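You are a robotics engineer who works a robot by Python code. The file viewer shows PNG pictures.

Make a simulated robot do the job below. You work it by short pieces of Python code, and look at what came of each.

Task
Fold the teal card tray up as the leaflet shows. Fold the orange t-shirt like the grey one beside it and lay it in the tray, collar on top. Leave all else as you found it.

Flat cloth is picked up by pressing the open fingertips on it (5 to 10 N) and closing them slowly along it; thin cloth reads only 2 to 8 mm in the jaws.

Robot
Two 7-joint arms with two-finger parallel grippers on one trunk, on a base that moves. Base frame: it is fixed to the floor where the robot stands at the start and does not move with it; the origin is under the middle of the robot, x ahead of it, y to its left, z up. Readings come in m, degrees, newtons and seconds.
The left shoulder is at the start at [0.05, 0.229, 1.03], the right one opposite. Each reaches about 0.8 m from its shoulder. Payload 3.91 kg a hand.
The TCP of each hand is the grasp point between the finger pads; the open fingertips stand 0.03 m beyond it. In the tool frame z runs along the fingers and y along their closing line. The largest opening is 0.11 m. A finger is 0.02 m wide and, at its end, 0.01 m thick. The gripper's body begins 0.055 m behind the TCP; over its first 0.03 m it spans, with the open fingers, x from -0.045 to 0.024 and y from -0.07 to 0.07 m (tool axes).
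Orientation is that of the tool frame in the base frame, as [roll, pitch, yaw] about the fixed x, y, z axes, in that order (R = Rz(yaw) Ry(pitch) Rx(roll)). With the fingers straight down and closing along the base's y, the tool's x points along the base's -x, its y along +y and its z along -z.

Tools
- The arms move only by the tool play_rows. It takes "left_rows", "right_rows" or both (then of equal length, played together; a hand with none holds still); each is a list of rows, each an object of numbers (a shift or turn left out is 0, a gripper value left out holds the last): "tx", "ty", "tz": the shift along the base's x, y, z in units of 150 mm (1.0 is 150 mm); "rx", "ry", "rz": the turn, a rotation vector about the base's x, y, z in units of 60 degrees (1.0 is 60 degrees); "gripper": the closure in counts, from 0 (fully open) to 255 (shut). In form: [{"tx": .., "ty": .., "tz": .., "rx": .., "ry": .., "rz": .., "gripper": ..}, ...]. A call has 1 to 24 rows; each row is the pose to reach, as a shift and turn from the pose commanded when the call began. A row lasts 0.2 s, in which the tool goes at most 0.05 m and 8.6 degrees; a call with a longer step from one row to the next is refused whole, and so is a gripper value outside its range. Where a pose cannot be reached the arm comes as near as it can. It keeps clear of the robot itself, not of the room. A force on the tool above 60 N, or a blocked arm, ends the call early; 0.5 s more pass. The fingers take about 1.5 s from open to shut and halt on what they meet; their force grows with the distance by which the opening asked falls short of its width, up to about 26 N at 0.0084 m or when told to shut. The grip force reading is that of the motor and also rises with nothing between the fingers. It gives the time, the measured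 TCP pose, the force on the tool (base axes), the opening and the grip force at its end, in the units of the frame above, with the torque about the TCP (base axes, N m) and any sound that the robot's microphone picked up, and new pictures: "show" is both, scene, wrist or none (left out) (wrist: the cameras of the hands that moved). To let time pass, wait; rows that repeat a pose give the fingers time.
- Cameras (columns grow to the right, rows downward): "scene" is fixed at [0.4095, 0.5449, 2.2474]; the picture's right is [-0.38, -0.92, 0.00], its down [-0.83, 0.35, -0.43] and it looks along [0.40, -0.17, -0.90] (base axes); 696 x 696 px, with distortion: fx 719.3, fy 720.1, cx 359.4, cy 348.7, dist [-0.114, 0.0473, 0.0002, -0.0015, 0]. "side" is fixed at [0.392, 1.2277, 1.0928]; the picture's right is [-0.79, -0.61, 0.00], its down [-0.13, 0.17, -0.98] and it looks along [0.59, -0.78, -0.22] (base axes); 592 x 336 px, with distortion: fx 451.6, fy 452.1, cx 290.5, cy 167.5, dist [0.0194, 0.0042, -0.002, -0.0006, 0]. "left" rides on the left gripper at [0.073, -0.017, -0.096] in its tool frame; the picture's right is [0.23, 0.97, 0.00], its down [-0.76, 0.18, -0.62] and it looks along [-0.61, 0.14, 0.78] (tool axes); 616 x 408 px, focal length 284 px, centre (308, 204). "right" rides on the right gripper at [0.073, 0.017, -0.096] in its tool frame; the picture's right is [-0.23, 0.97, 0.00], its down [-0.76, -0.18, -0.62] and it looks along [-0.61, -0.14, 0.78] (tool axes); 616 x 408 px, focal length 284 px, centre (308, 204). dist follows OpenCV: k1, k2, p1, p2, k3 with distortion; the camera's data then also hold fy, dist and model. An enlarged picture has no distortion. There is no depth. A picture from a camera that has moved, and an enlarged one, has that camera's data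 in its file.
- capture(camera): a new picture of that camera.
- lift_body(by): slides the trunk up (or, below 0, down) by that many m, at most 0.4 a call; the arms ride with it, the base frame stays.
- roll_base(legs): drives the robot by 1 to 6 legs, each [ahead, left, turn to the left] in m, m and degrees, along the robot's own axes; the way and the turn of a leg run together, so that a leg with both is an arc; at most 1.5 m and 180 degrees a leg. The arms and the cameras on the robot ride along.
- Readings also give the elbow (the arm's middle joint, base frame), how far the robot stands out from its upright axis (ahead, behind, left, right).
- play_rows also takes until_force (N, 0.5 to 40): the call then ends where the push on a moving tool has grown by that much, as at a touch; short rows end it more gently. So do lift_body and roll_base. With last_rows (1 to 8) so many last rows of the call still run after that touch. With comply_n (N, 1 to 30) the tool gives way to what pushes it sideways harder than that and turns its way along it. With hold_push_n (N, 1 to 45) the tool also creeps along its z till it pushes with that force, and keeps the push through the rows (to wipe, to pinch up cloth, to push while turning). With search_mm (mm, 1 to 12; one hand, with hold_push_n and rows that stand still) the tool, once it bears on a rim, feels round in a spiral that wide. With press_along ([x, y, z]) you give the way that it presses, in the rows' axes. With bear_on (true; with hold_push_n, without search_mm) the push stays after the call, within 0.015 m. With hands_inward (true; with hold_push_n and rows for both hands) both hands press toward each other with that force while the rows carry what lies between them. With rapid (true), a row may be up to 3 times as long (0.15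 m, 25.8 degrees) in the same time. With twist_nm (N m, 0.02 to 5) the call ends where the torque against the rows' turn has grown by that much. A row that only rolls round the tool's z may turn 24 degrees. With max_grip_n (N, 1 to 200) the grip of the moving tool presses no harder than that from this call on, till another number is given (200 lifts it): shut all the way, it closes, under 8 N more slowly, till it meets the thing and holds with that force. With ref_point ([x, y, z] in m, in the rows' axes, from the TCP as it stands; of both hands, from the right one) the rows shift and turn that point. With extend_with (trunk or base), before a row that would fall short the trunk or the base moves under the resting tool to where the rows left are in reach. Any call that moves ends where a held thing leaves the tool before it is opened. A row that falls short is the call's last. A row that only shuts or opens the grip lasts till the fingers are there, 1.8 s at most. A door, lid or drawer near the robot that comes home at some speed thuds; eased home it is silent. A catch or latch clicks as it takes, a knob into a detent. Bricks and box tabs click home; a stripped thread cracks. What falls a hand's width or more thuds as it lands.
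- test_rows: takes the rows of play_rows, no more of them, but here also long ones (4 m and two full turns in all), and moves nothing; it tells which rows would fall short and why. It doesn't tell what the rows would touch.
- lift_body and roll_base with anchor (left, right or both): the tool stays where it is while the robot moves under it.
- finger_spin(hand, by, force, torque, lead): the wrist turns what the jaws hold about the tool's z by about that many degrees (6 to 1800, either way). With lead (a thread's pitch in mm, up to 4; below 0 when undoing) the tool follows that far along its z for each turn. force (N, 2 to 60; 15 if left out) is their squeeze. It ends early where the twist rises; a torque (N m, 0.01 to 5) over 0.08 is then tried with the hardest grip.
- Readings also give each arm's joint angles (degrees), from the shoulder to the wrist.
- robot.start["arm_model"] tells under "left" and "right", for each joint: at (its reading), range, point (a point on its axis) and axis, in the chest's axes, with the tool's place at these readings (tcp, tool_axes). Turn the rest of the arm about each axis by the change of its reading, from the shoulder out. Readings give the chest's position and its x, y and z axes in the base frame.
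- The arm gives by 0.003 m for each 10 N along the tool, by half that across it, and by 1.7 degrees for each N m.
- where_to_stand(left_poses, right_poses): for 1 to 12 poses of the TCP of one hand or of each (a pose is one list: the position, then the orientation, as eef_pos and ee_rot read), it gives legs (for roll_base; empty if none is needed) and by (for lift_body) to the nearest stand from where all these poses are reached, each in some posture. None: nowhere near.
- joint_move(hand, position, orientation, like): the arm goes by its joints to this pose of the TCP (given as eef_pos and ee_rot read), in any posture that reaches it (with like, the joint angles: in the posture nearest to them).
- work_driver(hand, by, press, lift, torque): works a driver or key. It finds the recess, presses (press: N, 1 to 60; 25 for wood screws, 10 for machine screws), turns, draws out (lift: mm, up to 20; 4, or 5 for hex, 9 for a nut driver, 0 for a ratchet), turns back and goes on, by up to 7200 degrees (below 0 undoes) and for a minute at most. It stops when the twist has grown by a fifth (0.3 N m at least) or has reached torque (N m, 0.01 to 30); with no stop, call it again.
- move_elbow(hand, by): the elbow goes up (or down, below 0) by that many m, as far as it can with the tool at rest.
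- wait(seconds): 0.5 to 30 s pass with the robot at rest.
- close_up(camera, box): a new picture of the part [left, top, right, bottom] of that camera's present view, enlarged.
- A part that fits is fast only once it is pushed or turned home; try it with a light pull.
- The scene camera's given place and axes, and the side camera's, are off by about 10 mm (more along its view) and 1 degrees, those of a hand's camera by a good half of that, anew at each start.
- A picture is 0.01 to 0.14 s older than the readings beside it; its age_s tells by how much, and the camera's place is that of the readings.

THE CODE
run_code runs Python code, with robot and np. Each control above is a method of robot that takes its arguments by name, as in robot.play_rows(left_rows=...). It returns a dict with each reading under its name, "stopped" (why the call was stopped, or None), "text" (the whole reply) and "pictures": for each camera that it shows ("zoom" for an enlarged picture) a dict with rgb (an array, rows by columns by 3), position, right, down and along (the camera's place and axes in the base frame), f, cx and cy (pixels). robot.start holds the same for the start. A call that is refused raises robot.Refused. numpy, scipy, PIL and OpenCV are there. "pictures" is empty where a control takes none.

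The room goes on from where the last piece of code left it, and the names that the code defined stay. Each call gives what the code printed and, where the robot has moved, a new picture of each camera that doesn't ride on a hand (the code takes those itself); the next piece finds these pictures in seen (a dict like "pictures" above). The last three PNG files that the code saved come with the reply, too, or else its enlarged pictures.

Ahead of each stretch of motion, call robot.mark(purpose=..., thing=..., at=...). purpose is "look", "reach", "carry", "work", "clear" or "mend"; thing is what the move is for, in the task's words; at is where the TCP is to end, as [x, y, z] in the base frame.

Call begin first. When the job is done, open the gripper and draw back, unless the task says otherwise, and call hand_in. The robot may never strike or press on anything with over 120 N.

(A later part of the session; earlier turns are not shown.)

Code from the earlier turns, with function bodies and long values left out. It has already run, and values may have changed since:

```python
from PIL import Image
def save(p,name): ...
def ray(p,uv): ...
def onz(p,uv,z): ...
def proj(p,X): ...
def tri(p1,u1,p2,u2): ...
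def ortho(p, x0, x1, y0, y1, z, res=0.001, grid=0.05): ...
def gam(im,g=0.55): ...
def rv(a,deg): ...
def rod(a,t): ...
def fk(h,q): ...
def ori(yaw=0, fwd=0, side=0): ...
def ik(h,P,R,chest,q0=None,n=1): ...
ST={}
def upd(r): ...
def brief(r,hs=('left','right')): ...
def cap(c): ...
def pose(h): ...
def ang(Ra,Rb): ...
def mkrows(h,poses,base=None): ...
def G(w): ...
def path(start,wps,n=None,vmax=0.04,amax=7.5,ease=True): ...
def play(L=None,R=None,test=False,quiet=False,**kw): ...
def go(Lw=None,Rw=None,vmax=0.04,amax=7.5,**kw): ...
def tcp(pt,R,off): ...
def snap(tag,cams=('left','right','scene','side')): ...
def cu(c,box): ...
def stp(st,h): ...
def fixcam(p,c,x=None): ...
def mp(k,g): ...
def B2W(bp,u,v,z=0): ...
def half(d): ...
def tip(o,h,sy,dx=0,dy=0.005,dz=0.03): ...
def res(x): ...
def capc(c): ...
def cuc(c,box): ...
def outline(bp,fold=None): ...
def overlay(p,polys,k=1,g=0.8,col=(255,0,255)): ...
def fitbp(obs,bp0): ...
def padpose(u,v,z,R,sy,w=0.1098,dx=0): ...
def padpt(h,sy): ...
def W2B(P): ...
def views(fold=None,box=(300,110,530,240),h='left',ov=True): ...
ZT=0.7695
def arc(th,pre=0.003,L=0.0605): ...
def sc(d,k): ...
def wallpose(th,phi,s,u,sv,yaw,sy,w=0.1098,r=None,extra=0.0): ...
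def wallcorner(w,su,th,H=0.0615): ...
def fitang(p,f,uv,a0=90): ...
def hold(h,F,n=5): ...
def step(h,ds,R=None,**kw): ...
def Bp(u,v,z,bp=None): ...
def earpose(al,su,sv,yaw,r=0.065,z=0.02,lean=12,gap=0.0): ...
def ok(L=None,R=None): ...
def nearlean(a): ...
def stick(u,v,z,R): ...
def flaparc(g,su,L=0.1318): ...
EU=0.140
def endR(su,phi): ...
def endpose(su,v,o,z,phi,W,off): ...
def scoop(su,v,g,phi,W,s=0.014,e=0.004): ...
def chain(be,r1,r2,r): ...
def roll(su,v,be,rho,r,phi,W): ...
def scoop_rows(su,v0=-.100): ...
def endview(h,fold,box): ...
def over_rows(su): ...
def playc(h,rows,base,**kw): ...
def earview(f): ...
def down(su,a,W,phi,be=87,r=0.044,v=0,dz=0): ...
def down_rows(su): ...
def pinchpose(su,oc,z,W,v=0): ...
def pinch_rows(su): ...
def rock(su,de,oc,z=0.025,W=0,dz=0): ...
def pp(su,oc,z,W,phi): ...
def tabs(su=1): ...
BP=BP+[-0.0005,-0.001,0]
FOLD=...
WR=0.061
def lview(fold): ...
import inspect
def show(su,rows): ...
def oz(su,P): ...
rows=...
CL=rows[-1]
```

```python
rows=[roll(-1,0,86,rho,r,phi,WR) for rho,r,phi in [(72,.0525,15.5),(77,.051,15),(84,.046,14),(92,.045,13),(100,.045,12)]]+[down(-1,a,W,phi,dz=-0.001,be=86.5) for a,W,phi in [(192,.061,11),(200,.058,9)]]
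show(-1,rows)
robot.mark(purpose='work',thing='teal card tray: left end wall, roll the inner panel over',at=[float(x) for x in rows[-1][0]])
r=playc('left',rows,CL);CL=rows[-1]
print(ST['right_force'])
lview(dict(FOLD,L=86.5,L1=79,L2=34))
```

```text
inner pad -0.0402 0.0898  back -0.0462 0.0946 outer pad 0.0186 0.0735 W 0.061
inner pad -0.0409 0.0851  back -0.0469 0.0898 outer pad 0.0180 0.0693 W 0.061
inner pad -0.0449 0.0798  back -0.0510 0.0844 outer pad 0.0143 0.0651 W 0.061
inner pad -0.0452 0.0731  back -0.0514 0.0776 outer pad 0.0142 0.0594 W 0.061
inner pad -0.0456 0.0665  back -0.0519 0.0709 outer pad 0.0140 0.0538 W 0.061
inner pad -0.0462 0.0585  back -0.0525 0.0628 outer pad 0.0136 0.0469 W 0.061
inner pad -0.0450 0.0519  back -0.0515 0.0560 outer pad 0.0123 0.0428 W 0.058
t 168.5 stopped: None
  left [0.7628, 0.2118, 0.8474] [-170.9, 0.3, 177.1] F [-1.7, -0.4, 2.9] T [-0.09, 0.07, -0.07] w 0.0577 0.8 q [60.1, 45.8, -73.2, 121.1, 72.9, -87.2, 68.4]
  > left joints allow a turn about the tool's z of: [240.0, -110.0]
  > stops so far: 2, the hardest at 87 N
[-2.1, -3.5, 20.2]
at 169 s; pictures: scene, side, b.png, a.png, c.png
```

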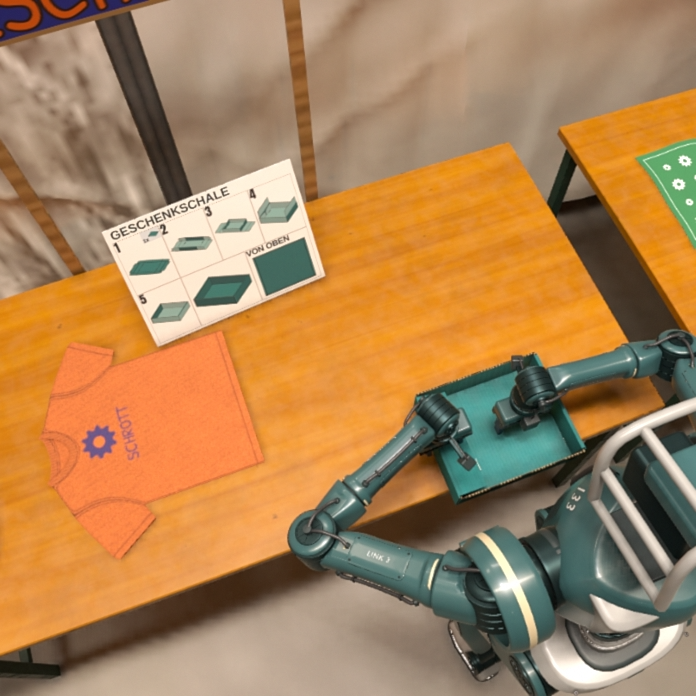

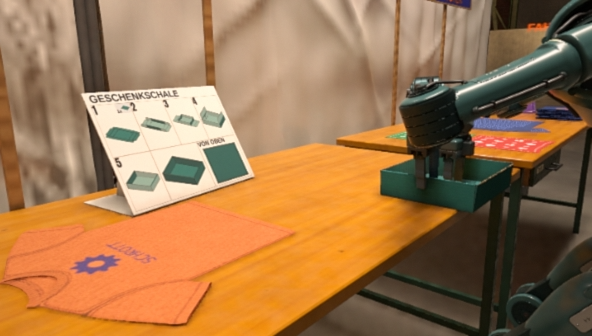

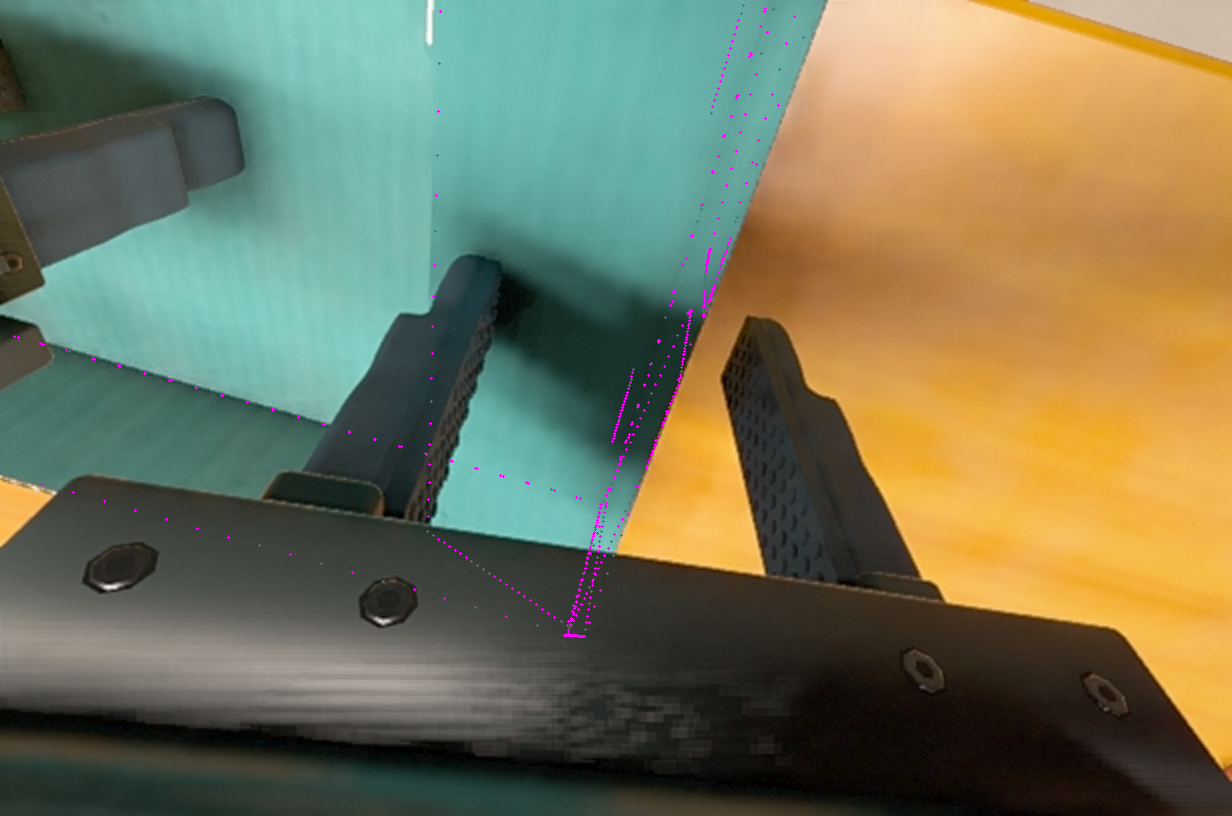

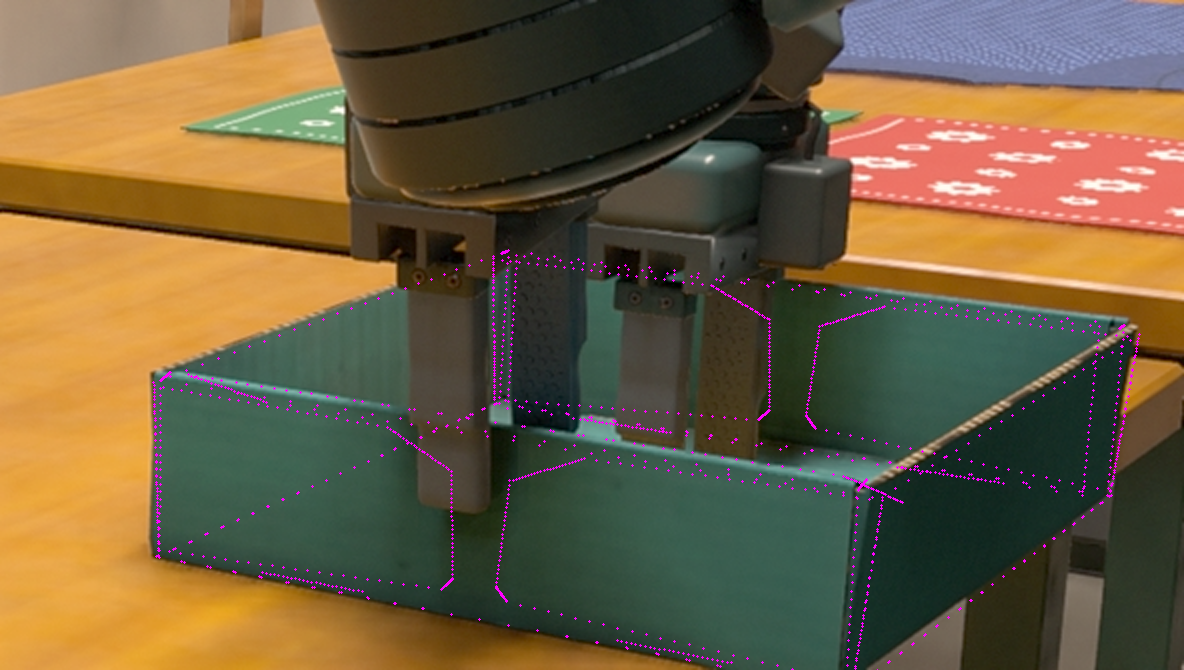

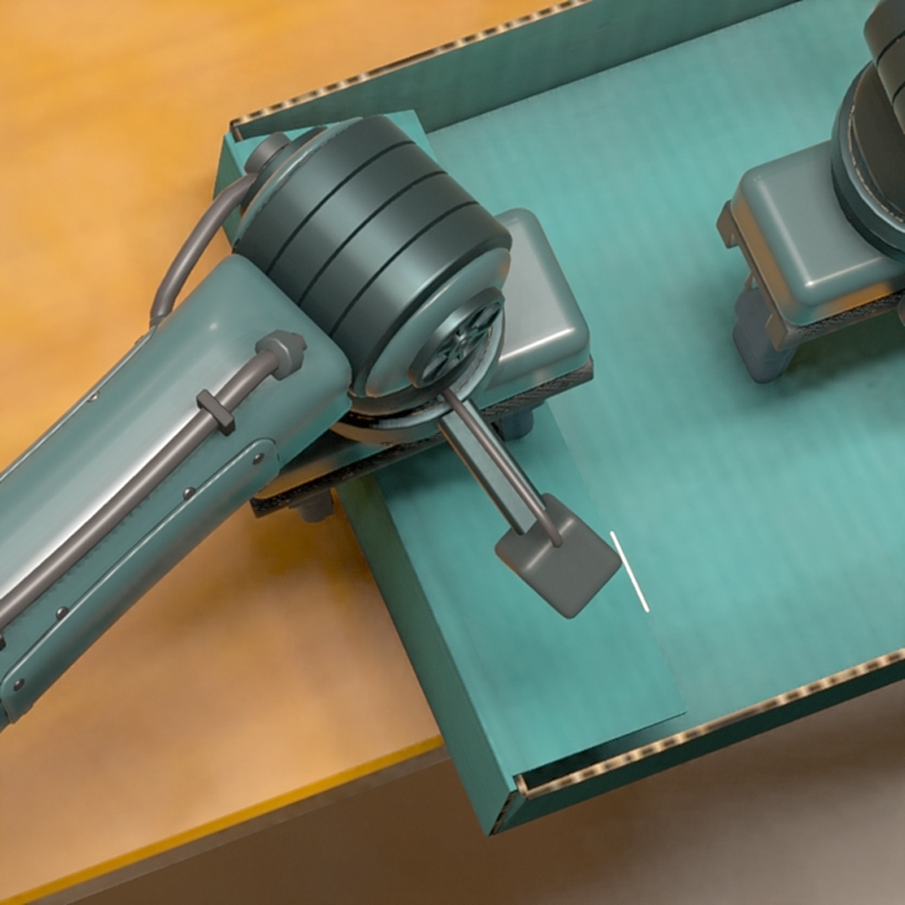

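```python
rows=[down(-1,a,W,phi,dz=dz,be=87,r=r_) for a,W,phi,r_,dz in [(208,.056,7,.046,-.001),(216,.054,5,.048,-.001),(224,.050,3.5,.050,-.001),(231,.045,2,.052,-.001),(238,.040,1,.053,-.001),(244,.035,0,.054,-0.0005),(244,.035,0,.054,-0.0005)]]
show(-1,rows)
robot.mark(purpose='work',thing='teal card tray: left end wall, fold the inner panel down',at=[float(x) for x in rows[-1][0]])
r=playc('left',rows,CL);CL=rows[-1]
print(ST['right_force'])
lview(dict(FOLD,L=87,L1=85,L2=72))
```

```text
inner pad -0.0452 0.0446  back -0.0518 0.0484 outer pad 0.0104 0.0378 W 0.056
inner pad -0.0437 0.0378  back -0.0504 0.0414 outer pad 0.0101 0.0331 W 0.054
inner pad -0.0410 0.0311  back -0.0478 0.0345 outer pad 0.0089 0.0280 W 0.050
inner pad -0.0379 0.0252  back -0.0448 0.0285 outer pad 0.0070 0.0237 W 0.045
inner pad -0.0334 0.0205  back -0.0404 0.0236 outer pad 0.0066 0.0198 W 0.040
inner pad -0.0291 0.0172  back -0.0361 0.0202 outer pad 0.0059 0.0172 W 0.035
inner pad -0.0291 0.0172  back -0.0361 0.0202 outer pad 0.0059 0.0172 W 0.035
t 170.1 stopped: None
  left [0.7625, 0.2109, 0.8191] [-179.6, 0.6, 177.1] F [1.3, -1.6, 3.4] T [-0.16, 0.01, -0.02] w 0.0352 1.2 q [60.1, 40.7, -78.5, 118.3, 65.9, -92.4, 71.9]
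  > left joints allow a turn about the tool's z of: [250.0, -110.0]
  > stops so far: 2, the hardest at 87 N
[-3.5, -3.2, 20.3]
at 170 s; pictures: scene, side, b.png, a.png, c.png
```

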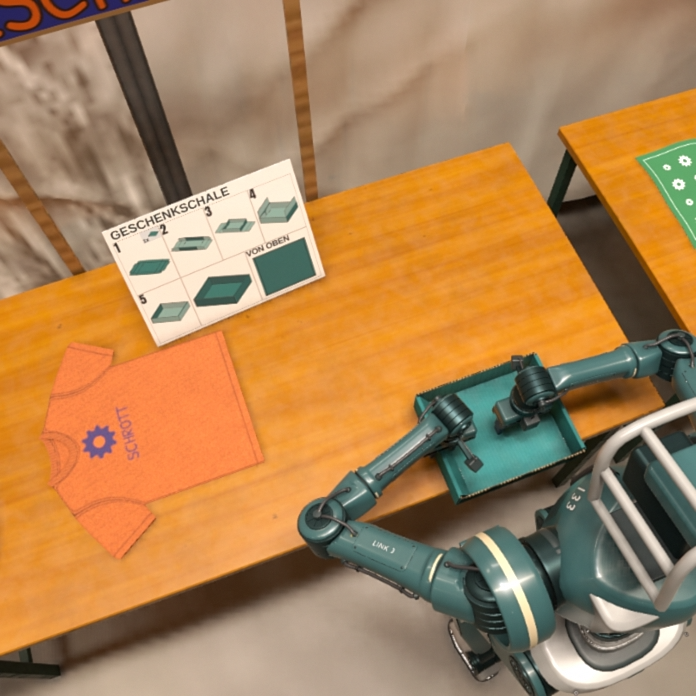

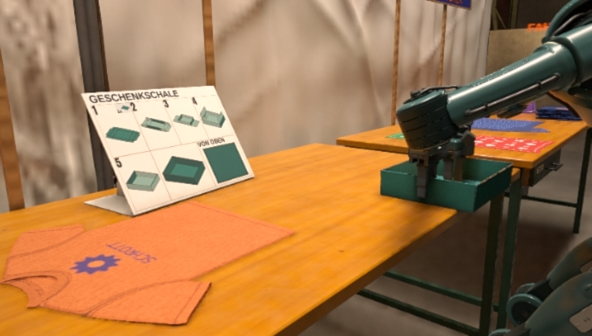

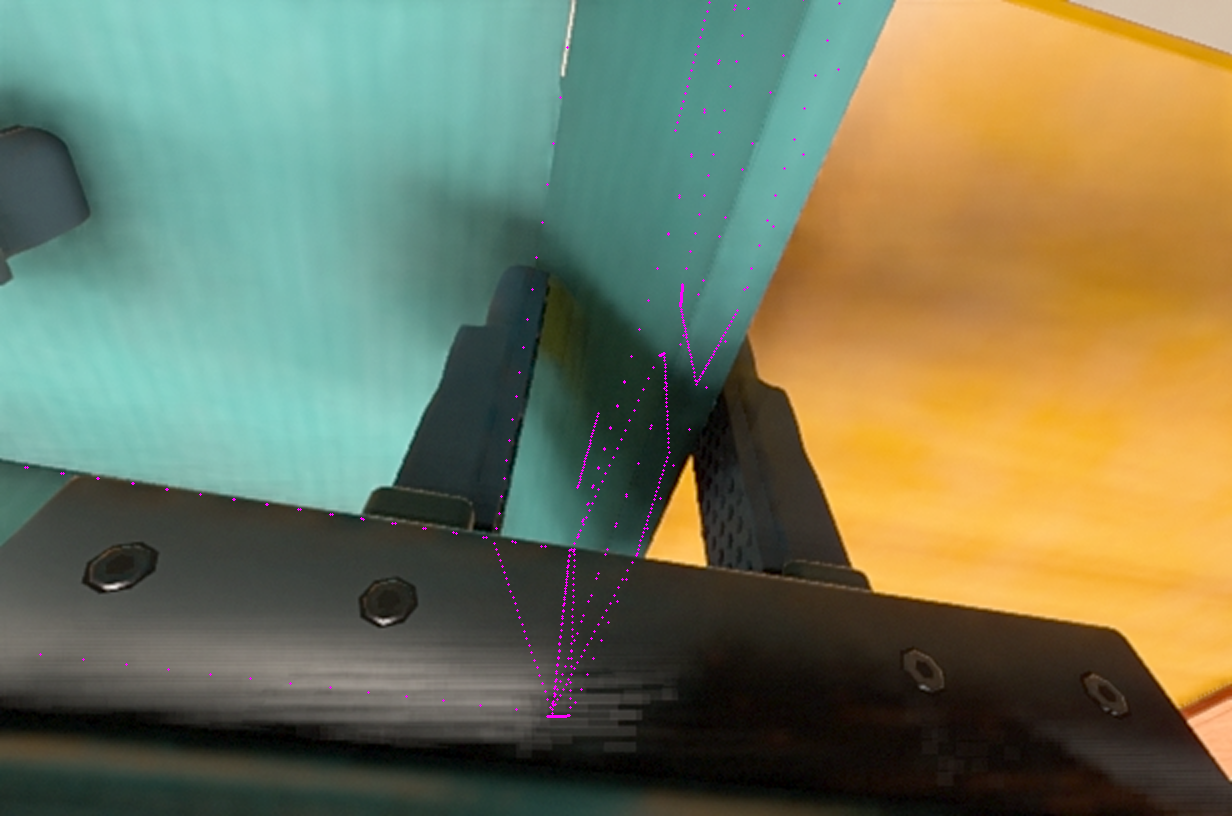

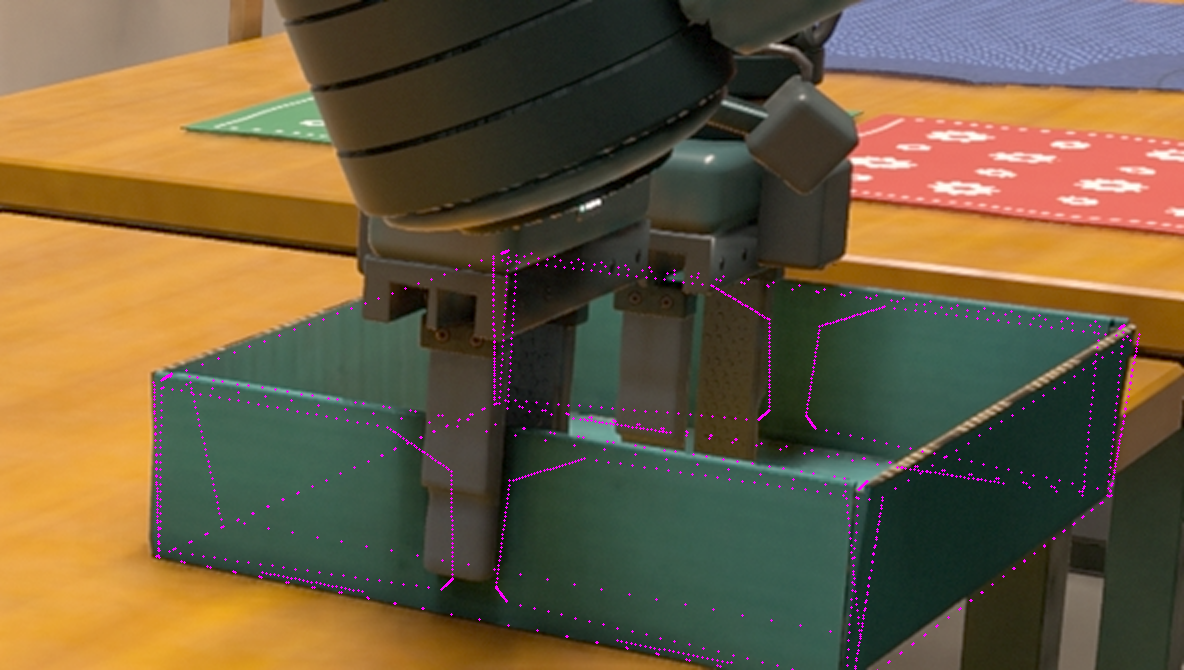

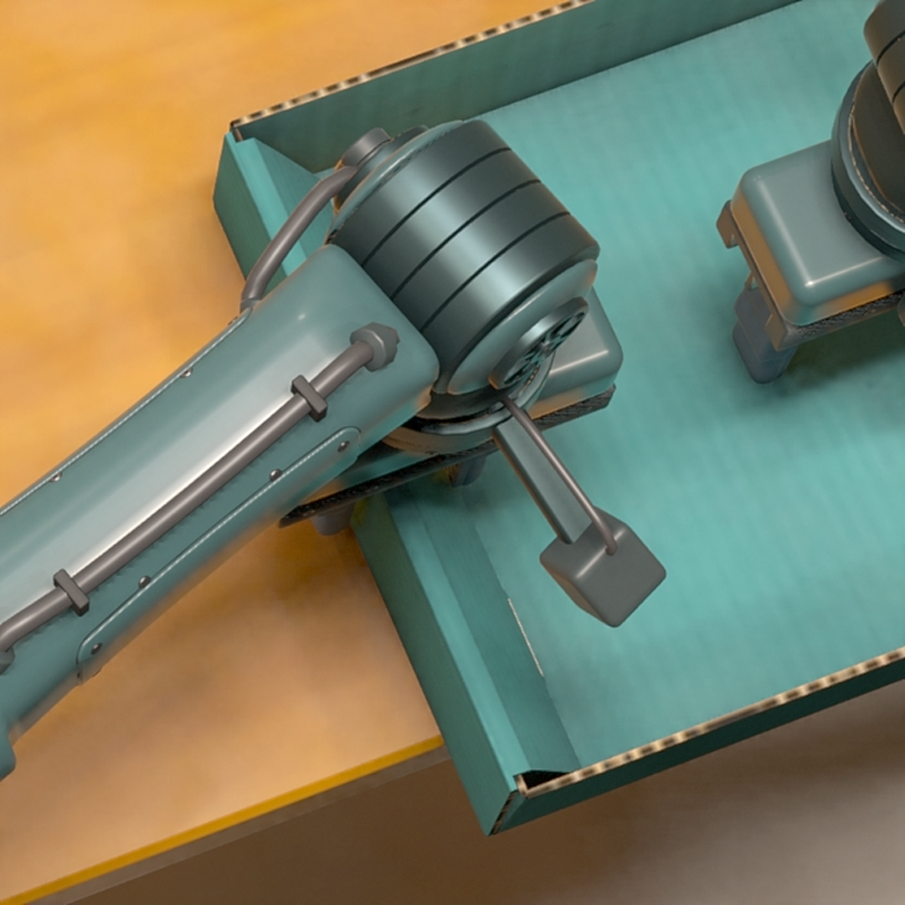

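```python
rows=[pp(-1,*a) for a in [(-.010,.014,.030,0),(-.008,.0115,.026,0),(-.0065,.011,.022,0),(-.005,.012,.018,0.5),(-.004,.0135,.014,1),(-.003,.015,.008,1.5),(-.003,.015,0,1.5),(-.003,.015,0,1.5)]]
show(-1,rows)
robot.mark(purpose='work',thing='teal card tray: press the left inner wall out against the ears',at=[float(x) for x in rows[-1][0]])
r=playc('left',rows,CL);CL=rows[-1]
print(ST['right_force'],r.get('heard'))
lview(dict(FOLD,L=89,L1=90,L2=88))
```

```text
inner pad -0.0250 0.0140  back -0.0320 0.0170 outer pad 0.0050 0.0140 W 0.030
inner pad -0.0210 0.0115  back -0.0280 0.0145 outer pad 0.0050 0.0115 W 0.026
inner pad -0.0175 0.0110  back -0.0245 0.0140 outer pad 0.0045 0.0110 W 0.022
inner pad -0.0140 0.0121  back -0.0210 0.0151 outer pad 0.0040 0.0119 W 0.018
inner pad -0.0110 0.0136  back -0.0179 0.0167 outer pad 0.0030 0.0134 W 0.014
inner pad -0.0070 0.0151  back -0.0139 0.0183 outer pad 0.0010 0.0149 W 0.008
inner pad -0.0030 0.0150  back -0.0099 0.0182 outer pad -0.0030 0.0150 W 0.000
inner pad -0.0030 0.0150  back -0.0099 0.0182 outer pad -0.0030 0.0150 W 0.000
t 171.8 stopped: None
  left [0.7624, 0.2172, 0.817] [-177.5, 0.5, 177.3] F [1.9, -9.0, 3.9] T [-0.42, 0.17, 0.02] w 0.0191 23.6 q [59.1, 43.1, -77.5, 118.8, 66.7, -89.8, 69.8]
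  > left joints allow a turn about the tool's z of: [250.0, -120.0]
  > stops so far: 2, the hardest at 87 N
[-2.0, 0.3, 20.5] None
at 172 s; pictures: scene, side, b.png, a.png, c.png
```

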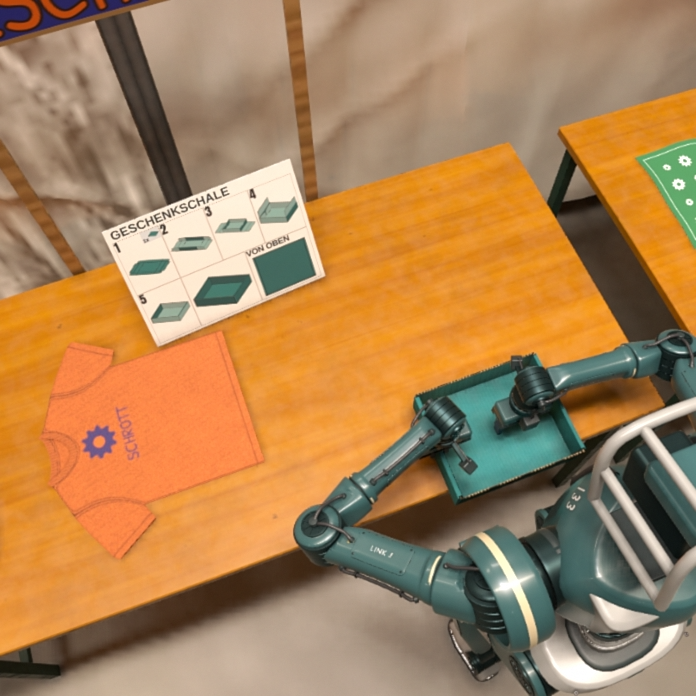

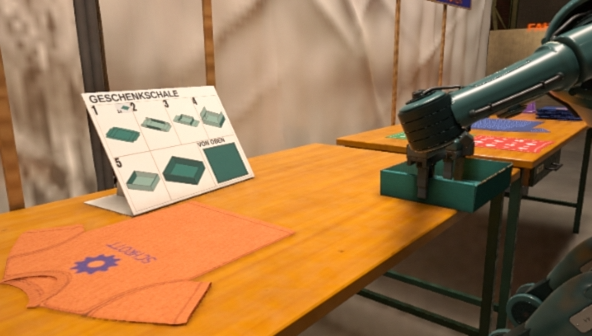

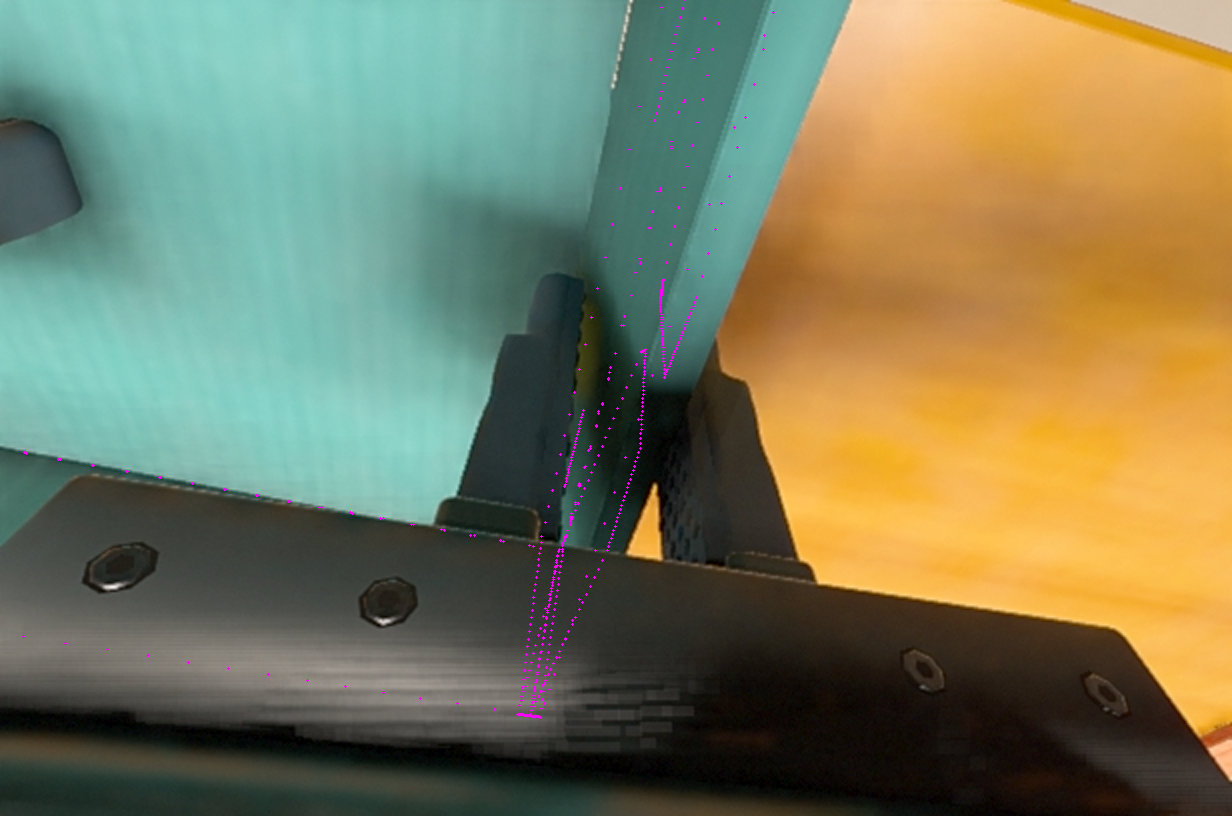

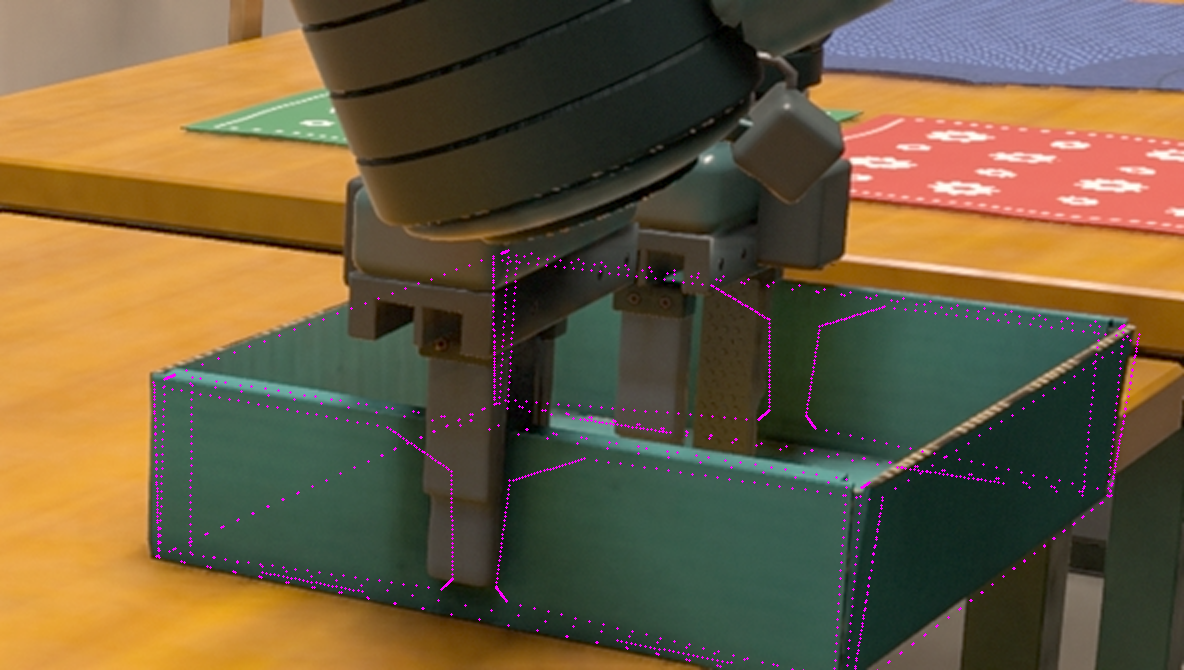

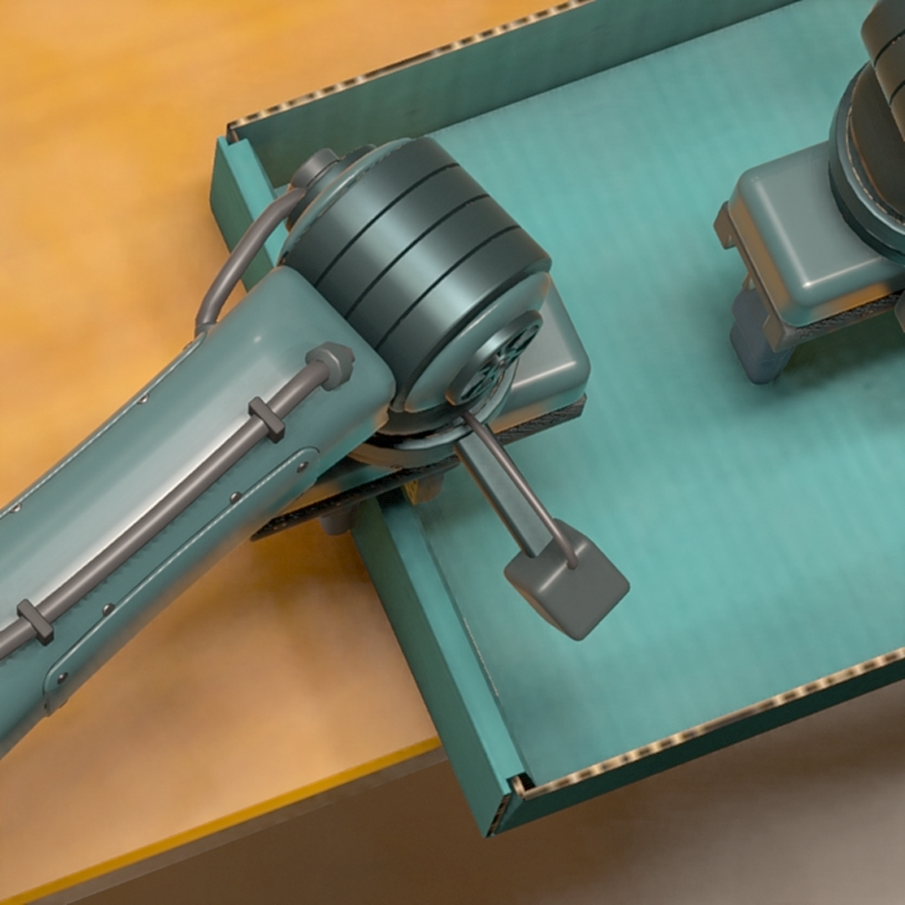

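```python
rows=[pp(-1,*a) for a in [(-.003,.017,0,1.5),(-.003,.018,0,2.5),(-.002,.0185,0,3.5),(-.0015,.0185,0,4.5),(-.0015,.0185,0,4.5),(-.0015,.0185,0,4.5)]]
robot.mark(purpose='work',thing='teal card tray: press the left inner wall out against the ears',at=[float(x) for x in rows[-1][0]])
r=playc('left',rows,CL);CL=rows[-1]
print(ST['right_force'],r.get('heard'))
print(oz(-1,padpt('left',-1)),oz(-1,padpt('left',1)))
lview(dict(FOLD,L=89,L1=90,L2=88))
```

```text
t 173.6 stopped: None
  left [0.763, 0.2226, 0.8172] [-175.5, 0.4, 177.2] F [1.8, -6.3, -3.0] T [0.07, -0.17, -0.03] w 0.0121 24.0 q [59.3, 45.2, -77.8, 119.2, 67.9, -87.1, 68.5]
  > left joints allow a turn about the tool's z of: [240.0, -120.0]
  > stops so far: 2, the hardest at 87 N
[-1.4, 0.3, 19.5] None
(np.float64(-0.008380015573965338), np.float64(0.01826787477476921)) (np.float64(0.003682643272986813), np.float64(0.017318542851575414))
at 174 s; pictures: scene, side, b.png, a.png, c.png
```

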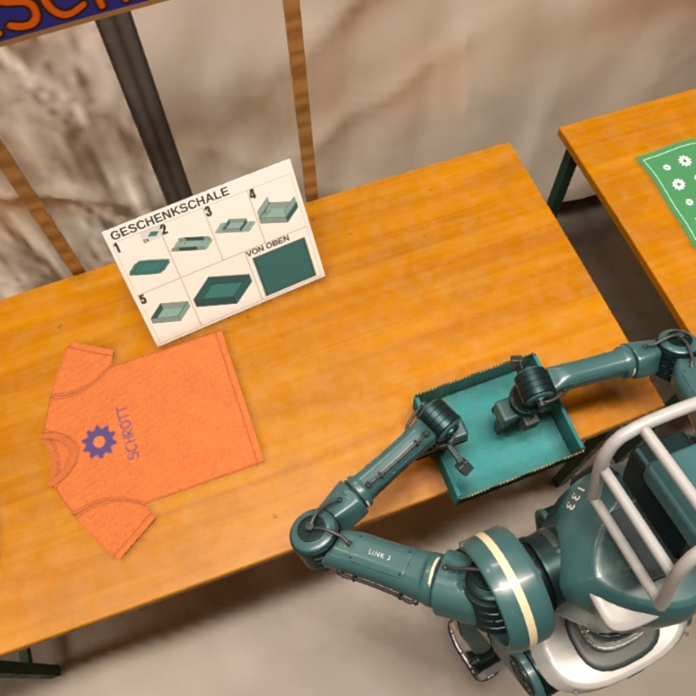

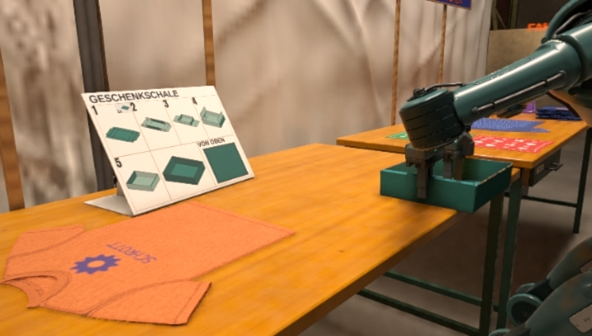

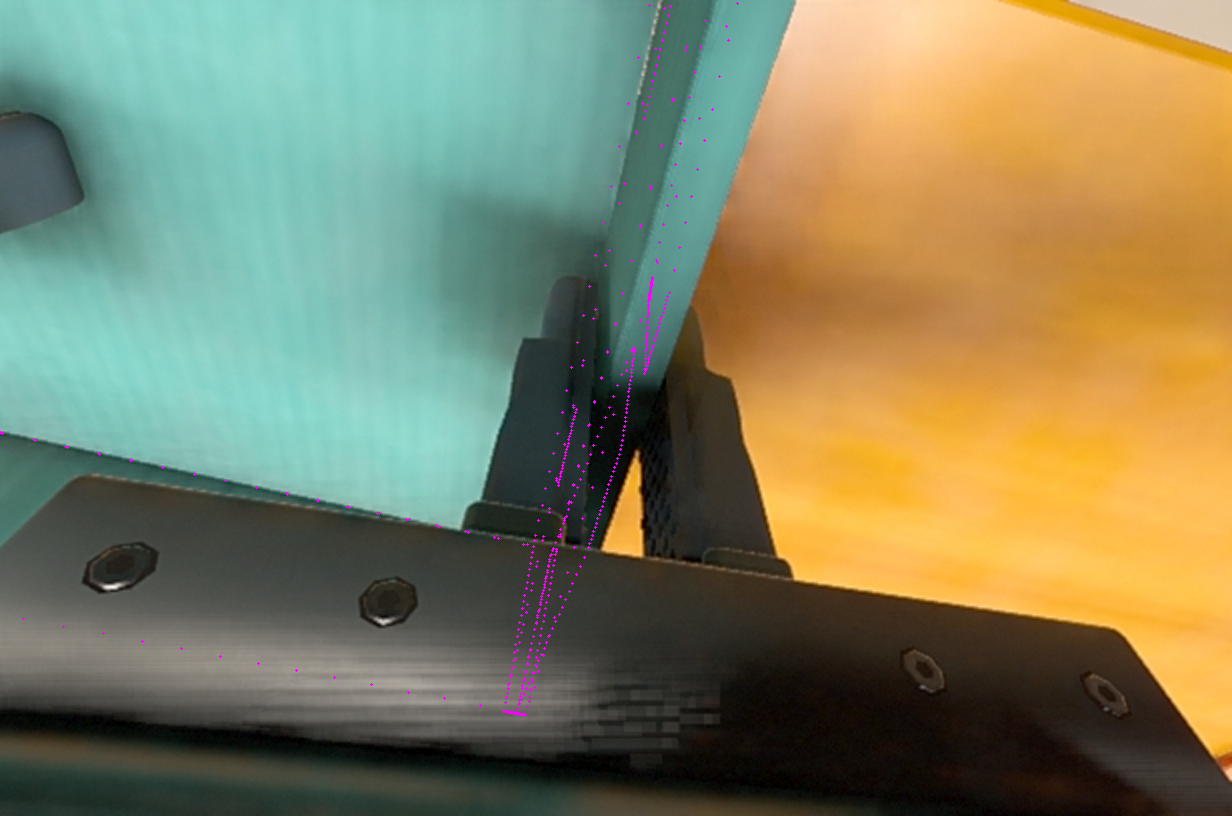

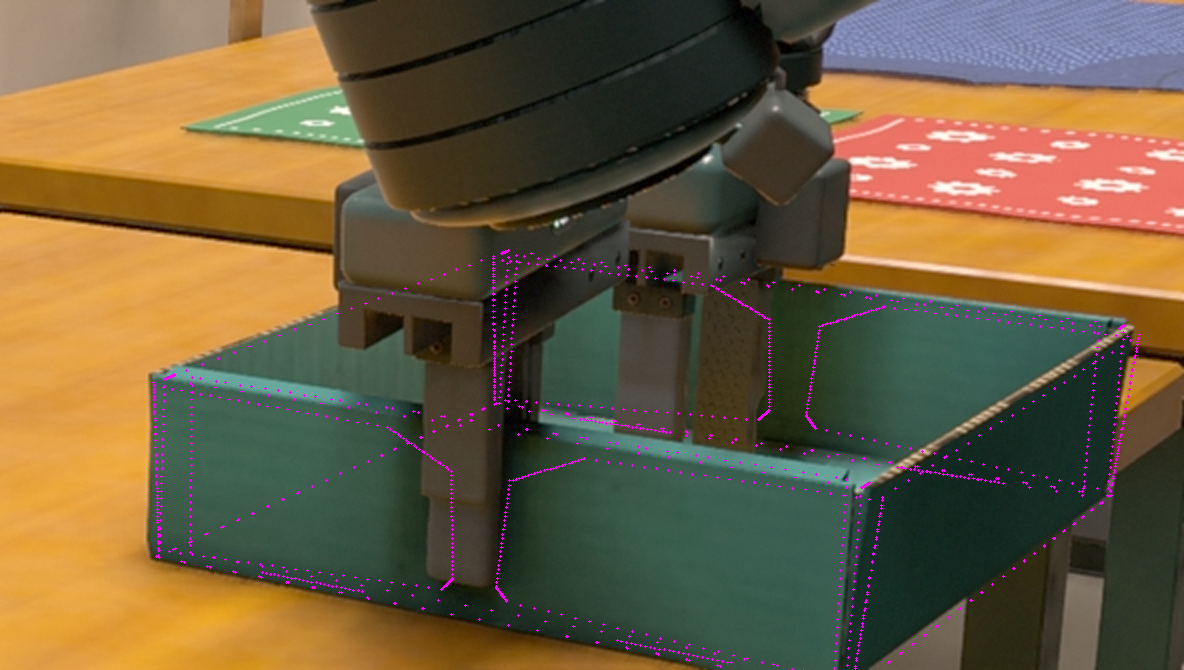

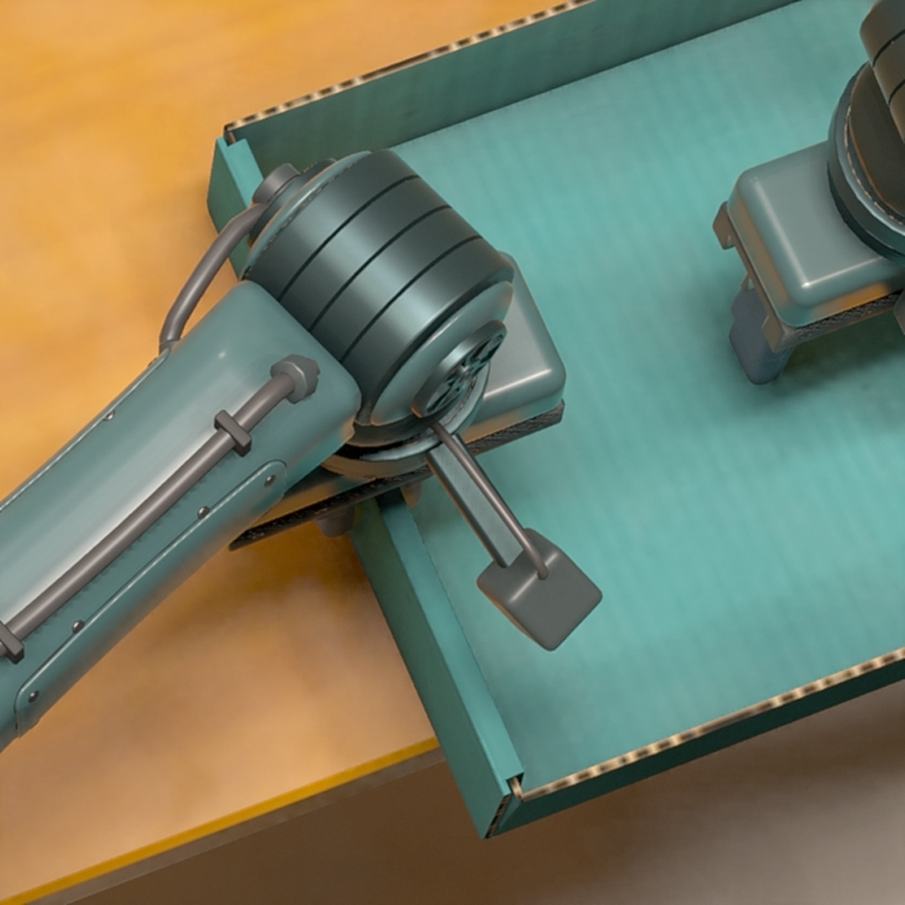

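```python
rows=[pp(-1,*a) for a in [(-.0012,.0183,0,3.5),(-.001,.018,0,2.2),(-.001,.018,0,1.0),(-.001,.018,0,0.5),(-.001,.018,0,0.5),(-.001,.018,0,0.5)]]
robot.mark(purpose='work',thing='teal card tray: press the left inner wall out against the ears',at=[float(x) for x in rows[-1][0]])
r=playc('left',rows,CL);CL=rows[-1]
print(ST['right_force'],r.get('heard'))
print(oz(-1,padpt('left',-1)),oz(-1,padpt('left',1)))
Image.fromarray(overlay(capc('left'),[],2,g=0.7)).save('b.png')
```

```text
t 174.9 stopped: None
  left [0.763, 0.2221, 0.8175] [-179.0, 0.2, 177.2] F [-0.6, -3.9, -0.1] T [-0.18, -0.01, 0.04] w 0.01 17.4 q [60.4, 43.0, -79.0, 118.6, 66.9, -90.8, 70.4]
  > left joints allow a turn about the tool's z of: [250.0, -110.0]
  > stops so far: 2, the hardest at 87 N
[-0.7, 2.0, 20.0] None
(np.float64(-0.006016949967776297), np.float64(0.018092013388294026)) (np.float64(0.003981503404302922), np.float64(0.01791749038718149))
at 175 s; pictures: scene, side, b.png
```

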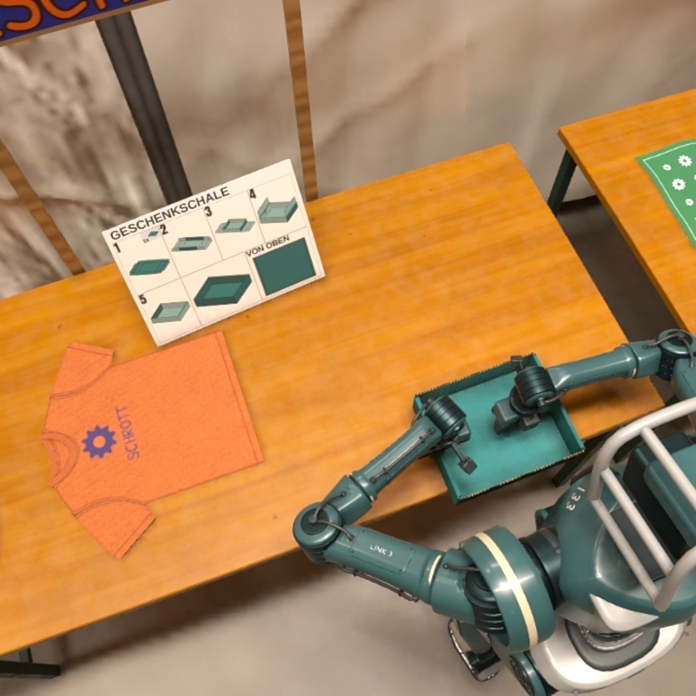

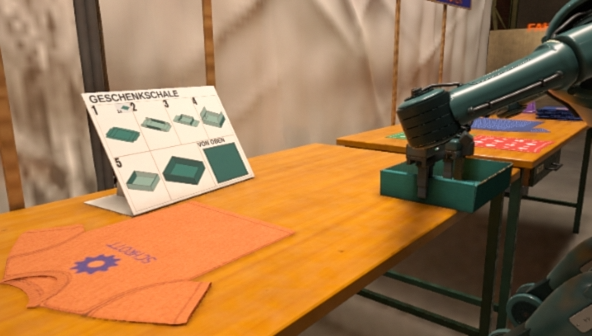

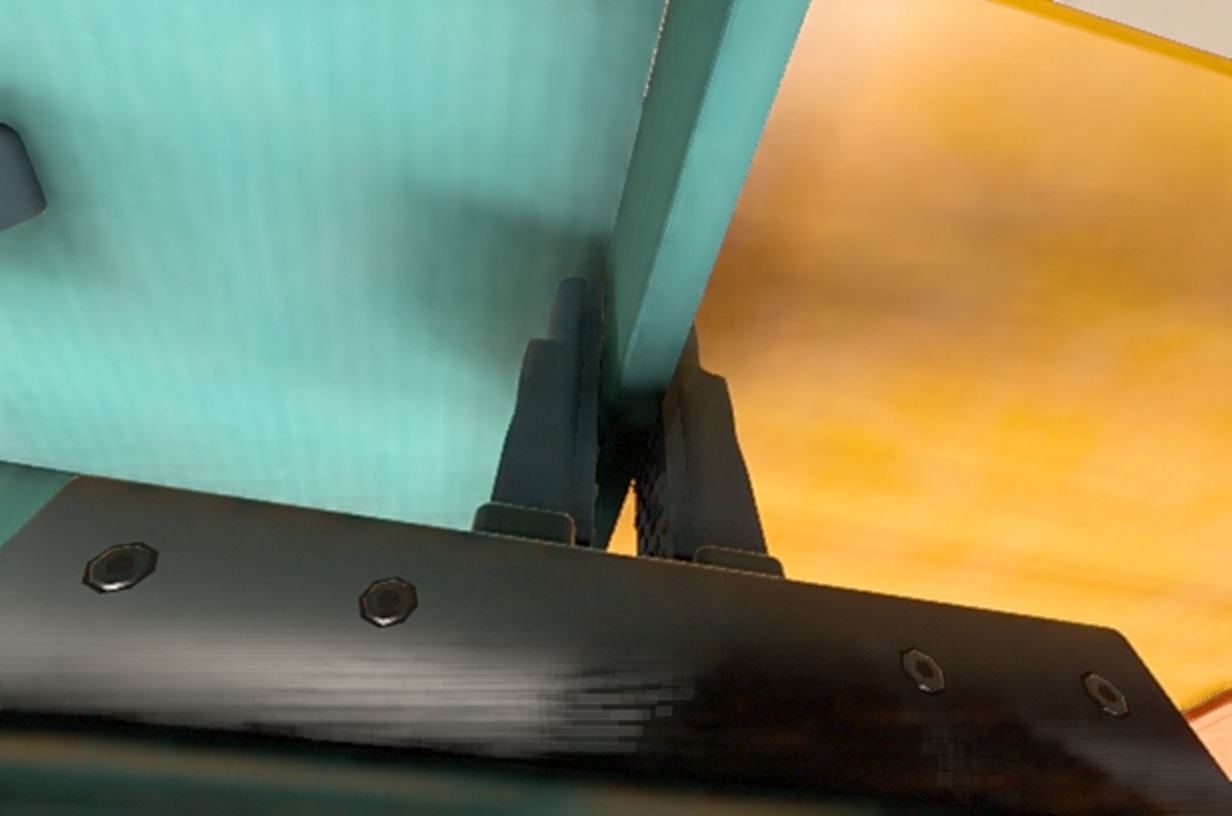

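```python
rows=[pp(-1,-.001,z,0,0.5) for z in [.018,.016,.014,.012,.010,.008,.006,.004,.002,.002]]
robot.mark(purpose='work',thing='teal card tray: press the left wall top down till the tabs click',at=[float(x) for x in rows[-1][0]])
r=playc('left',rows,CL,max_grip_n=12);CL=rows[-1]
print(ST['right_force'],r.get('heard'))
print(oz(-1,padpt('left',-1)),oz(-1,padpt('left',1)))
Image.fromarray(overlay(capc('left'),[],2,g=0.7)).save('b.png')
Image.fromarray(overlay(cuc('side',(360,120,520,210)),[],2,g=0.7)).save('a.png')
```

```text
t 177.2 stopped: None
  left [0.7652, 0.2215, 0.8096] [-179.2, 0.7, 177.4] F [-0.4, -0.9, 17.3] T [-0.01, 0.02, -0.05] w 0.01 12.7 q [59.5, 42.8, -79.4, 118.0, 65.3, -89.9, 70.3]
  > left joints allow a turn about the tool's z of: [250.0, -120.0]
  > stops so far: 2, the hardest at 87 N
[-0.2, 1.0, 20.0] None
(np.float64(-0.006408315037633006), np.float64(0.010174968663351769)) (np.float64(0.0035907030479555846), np.float64(0.010035357279982948))
at 177 s; pictures: scene, side, b.png, a.png
```

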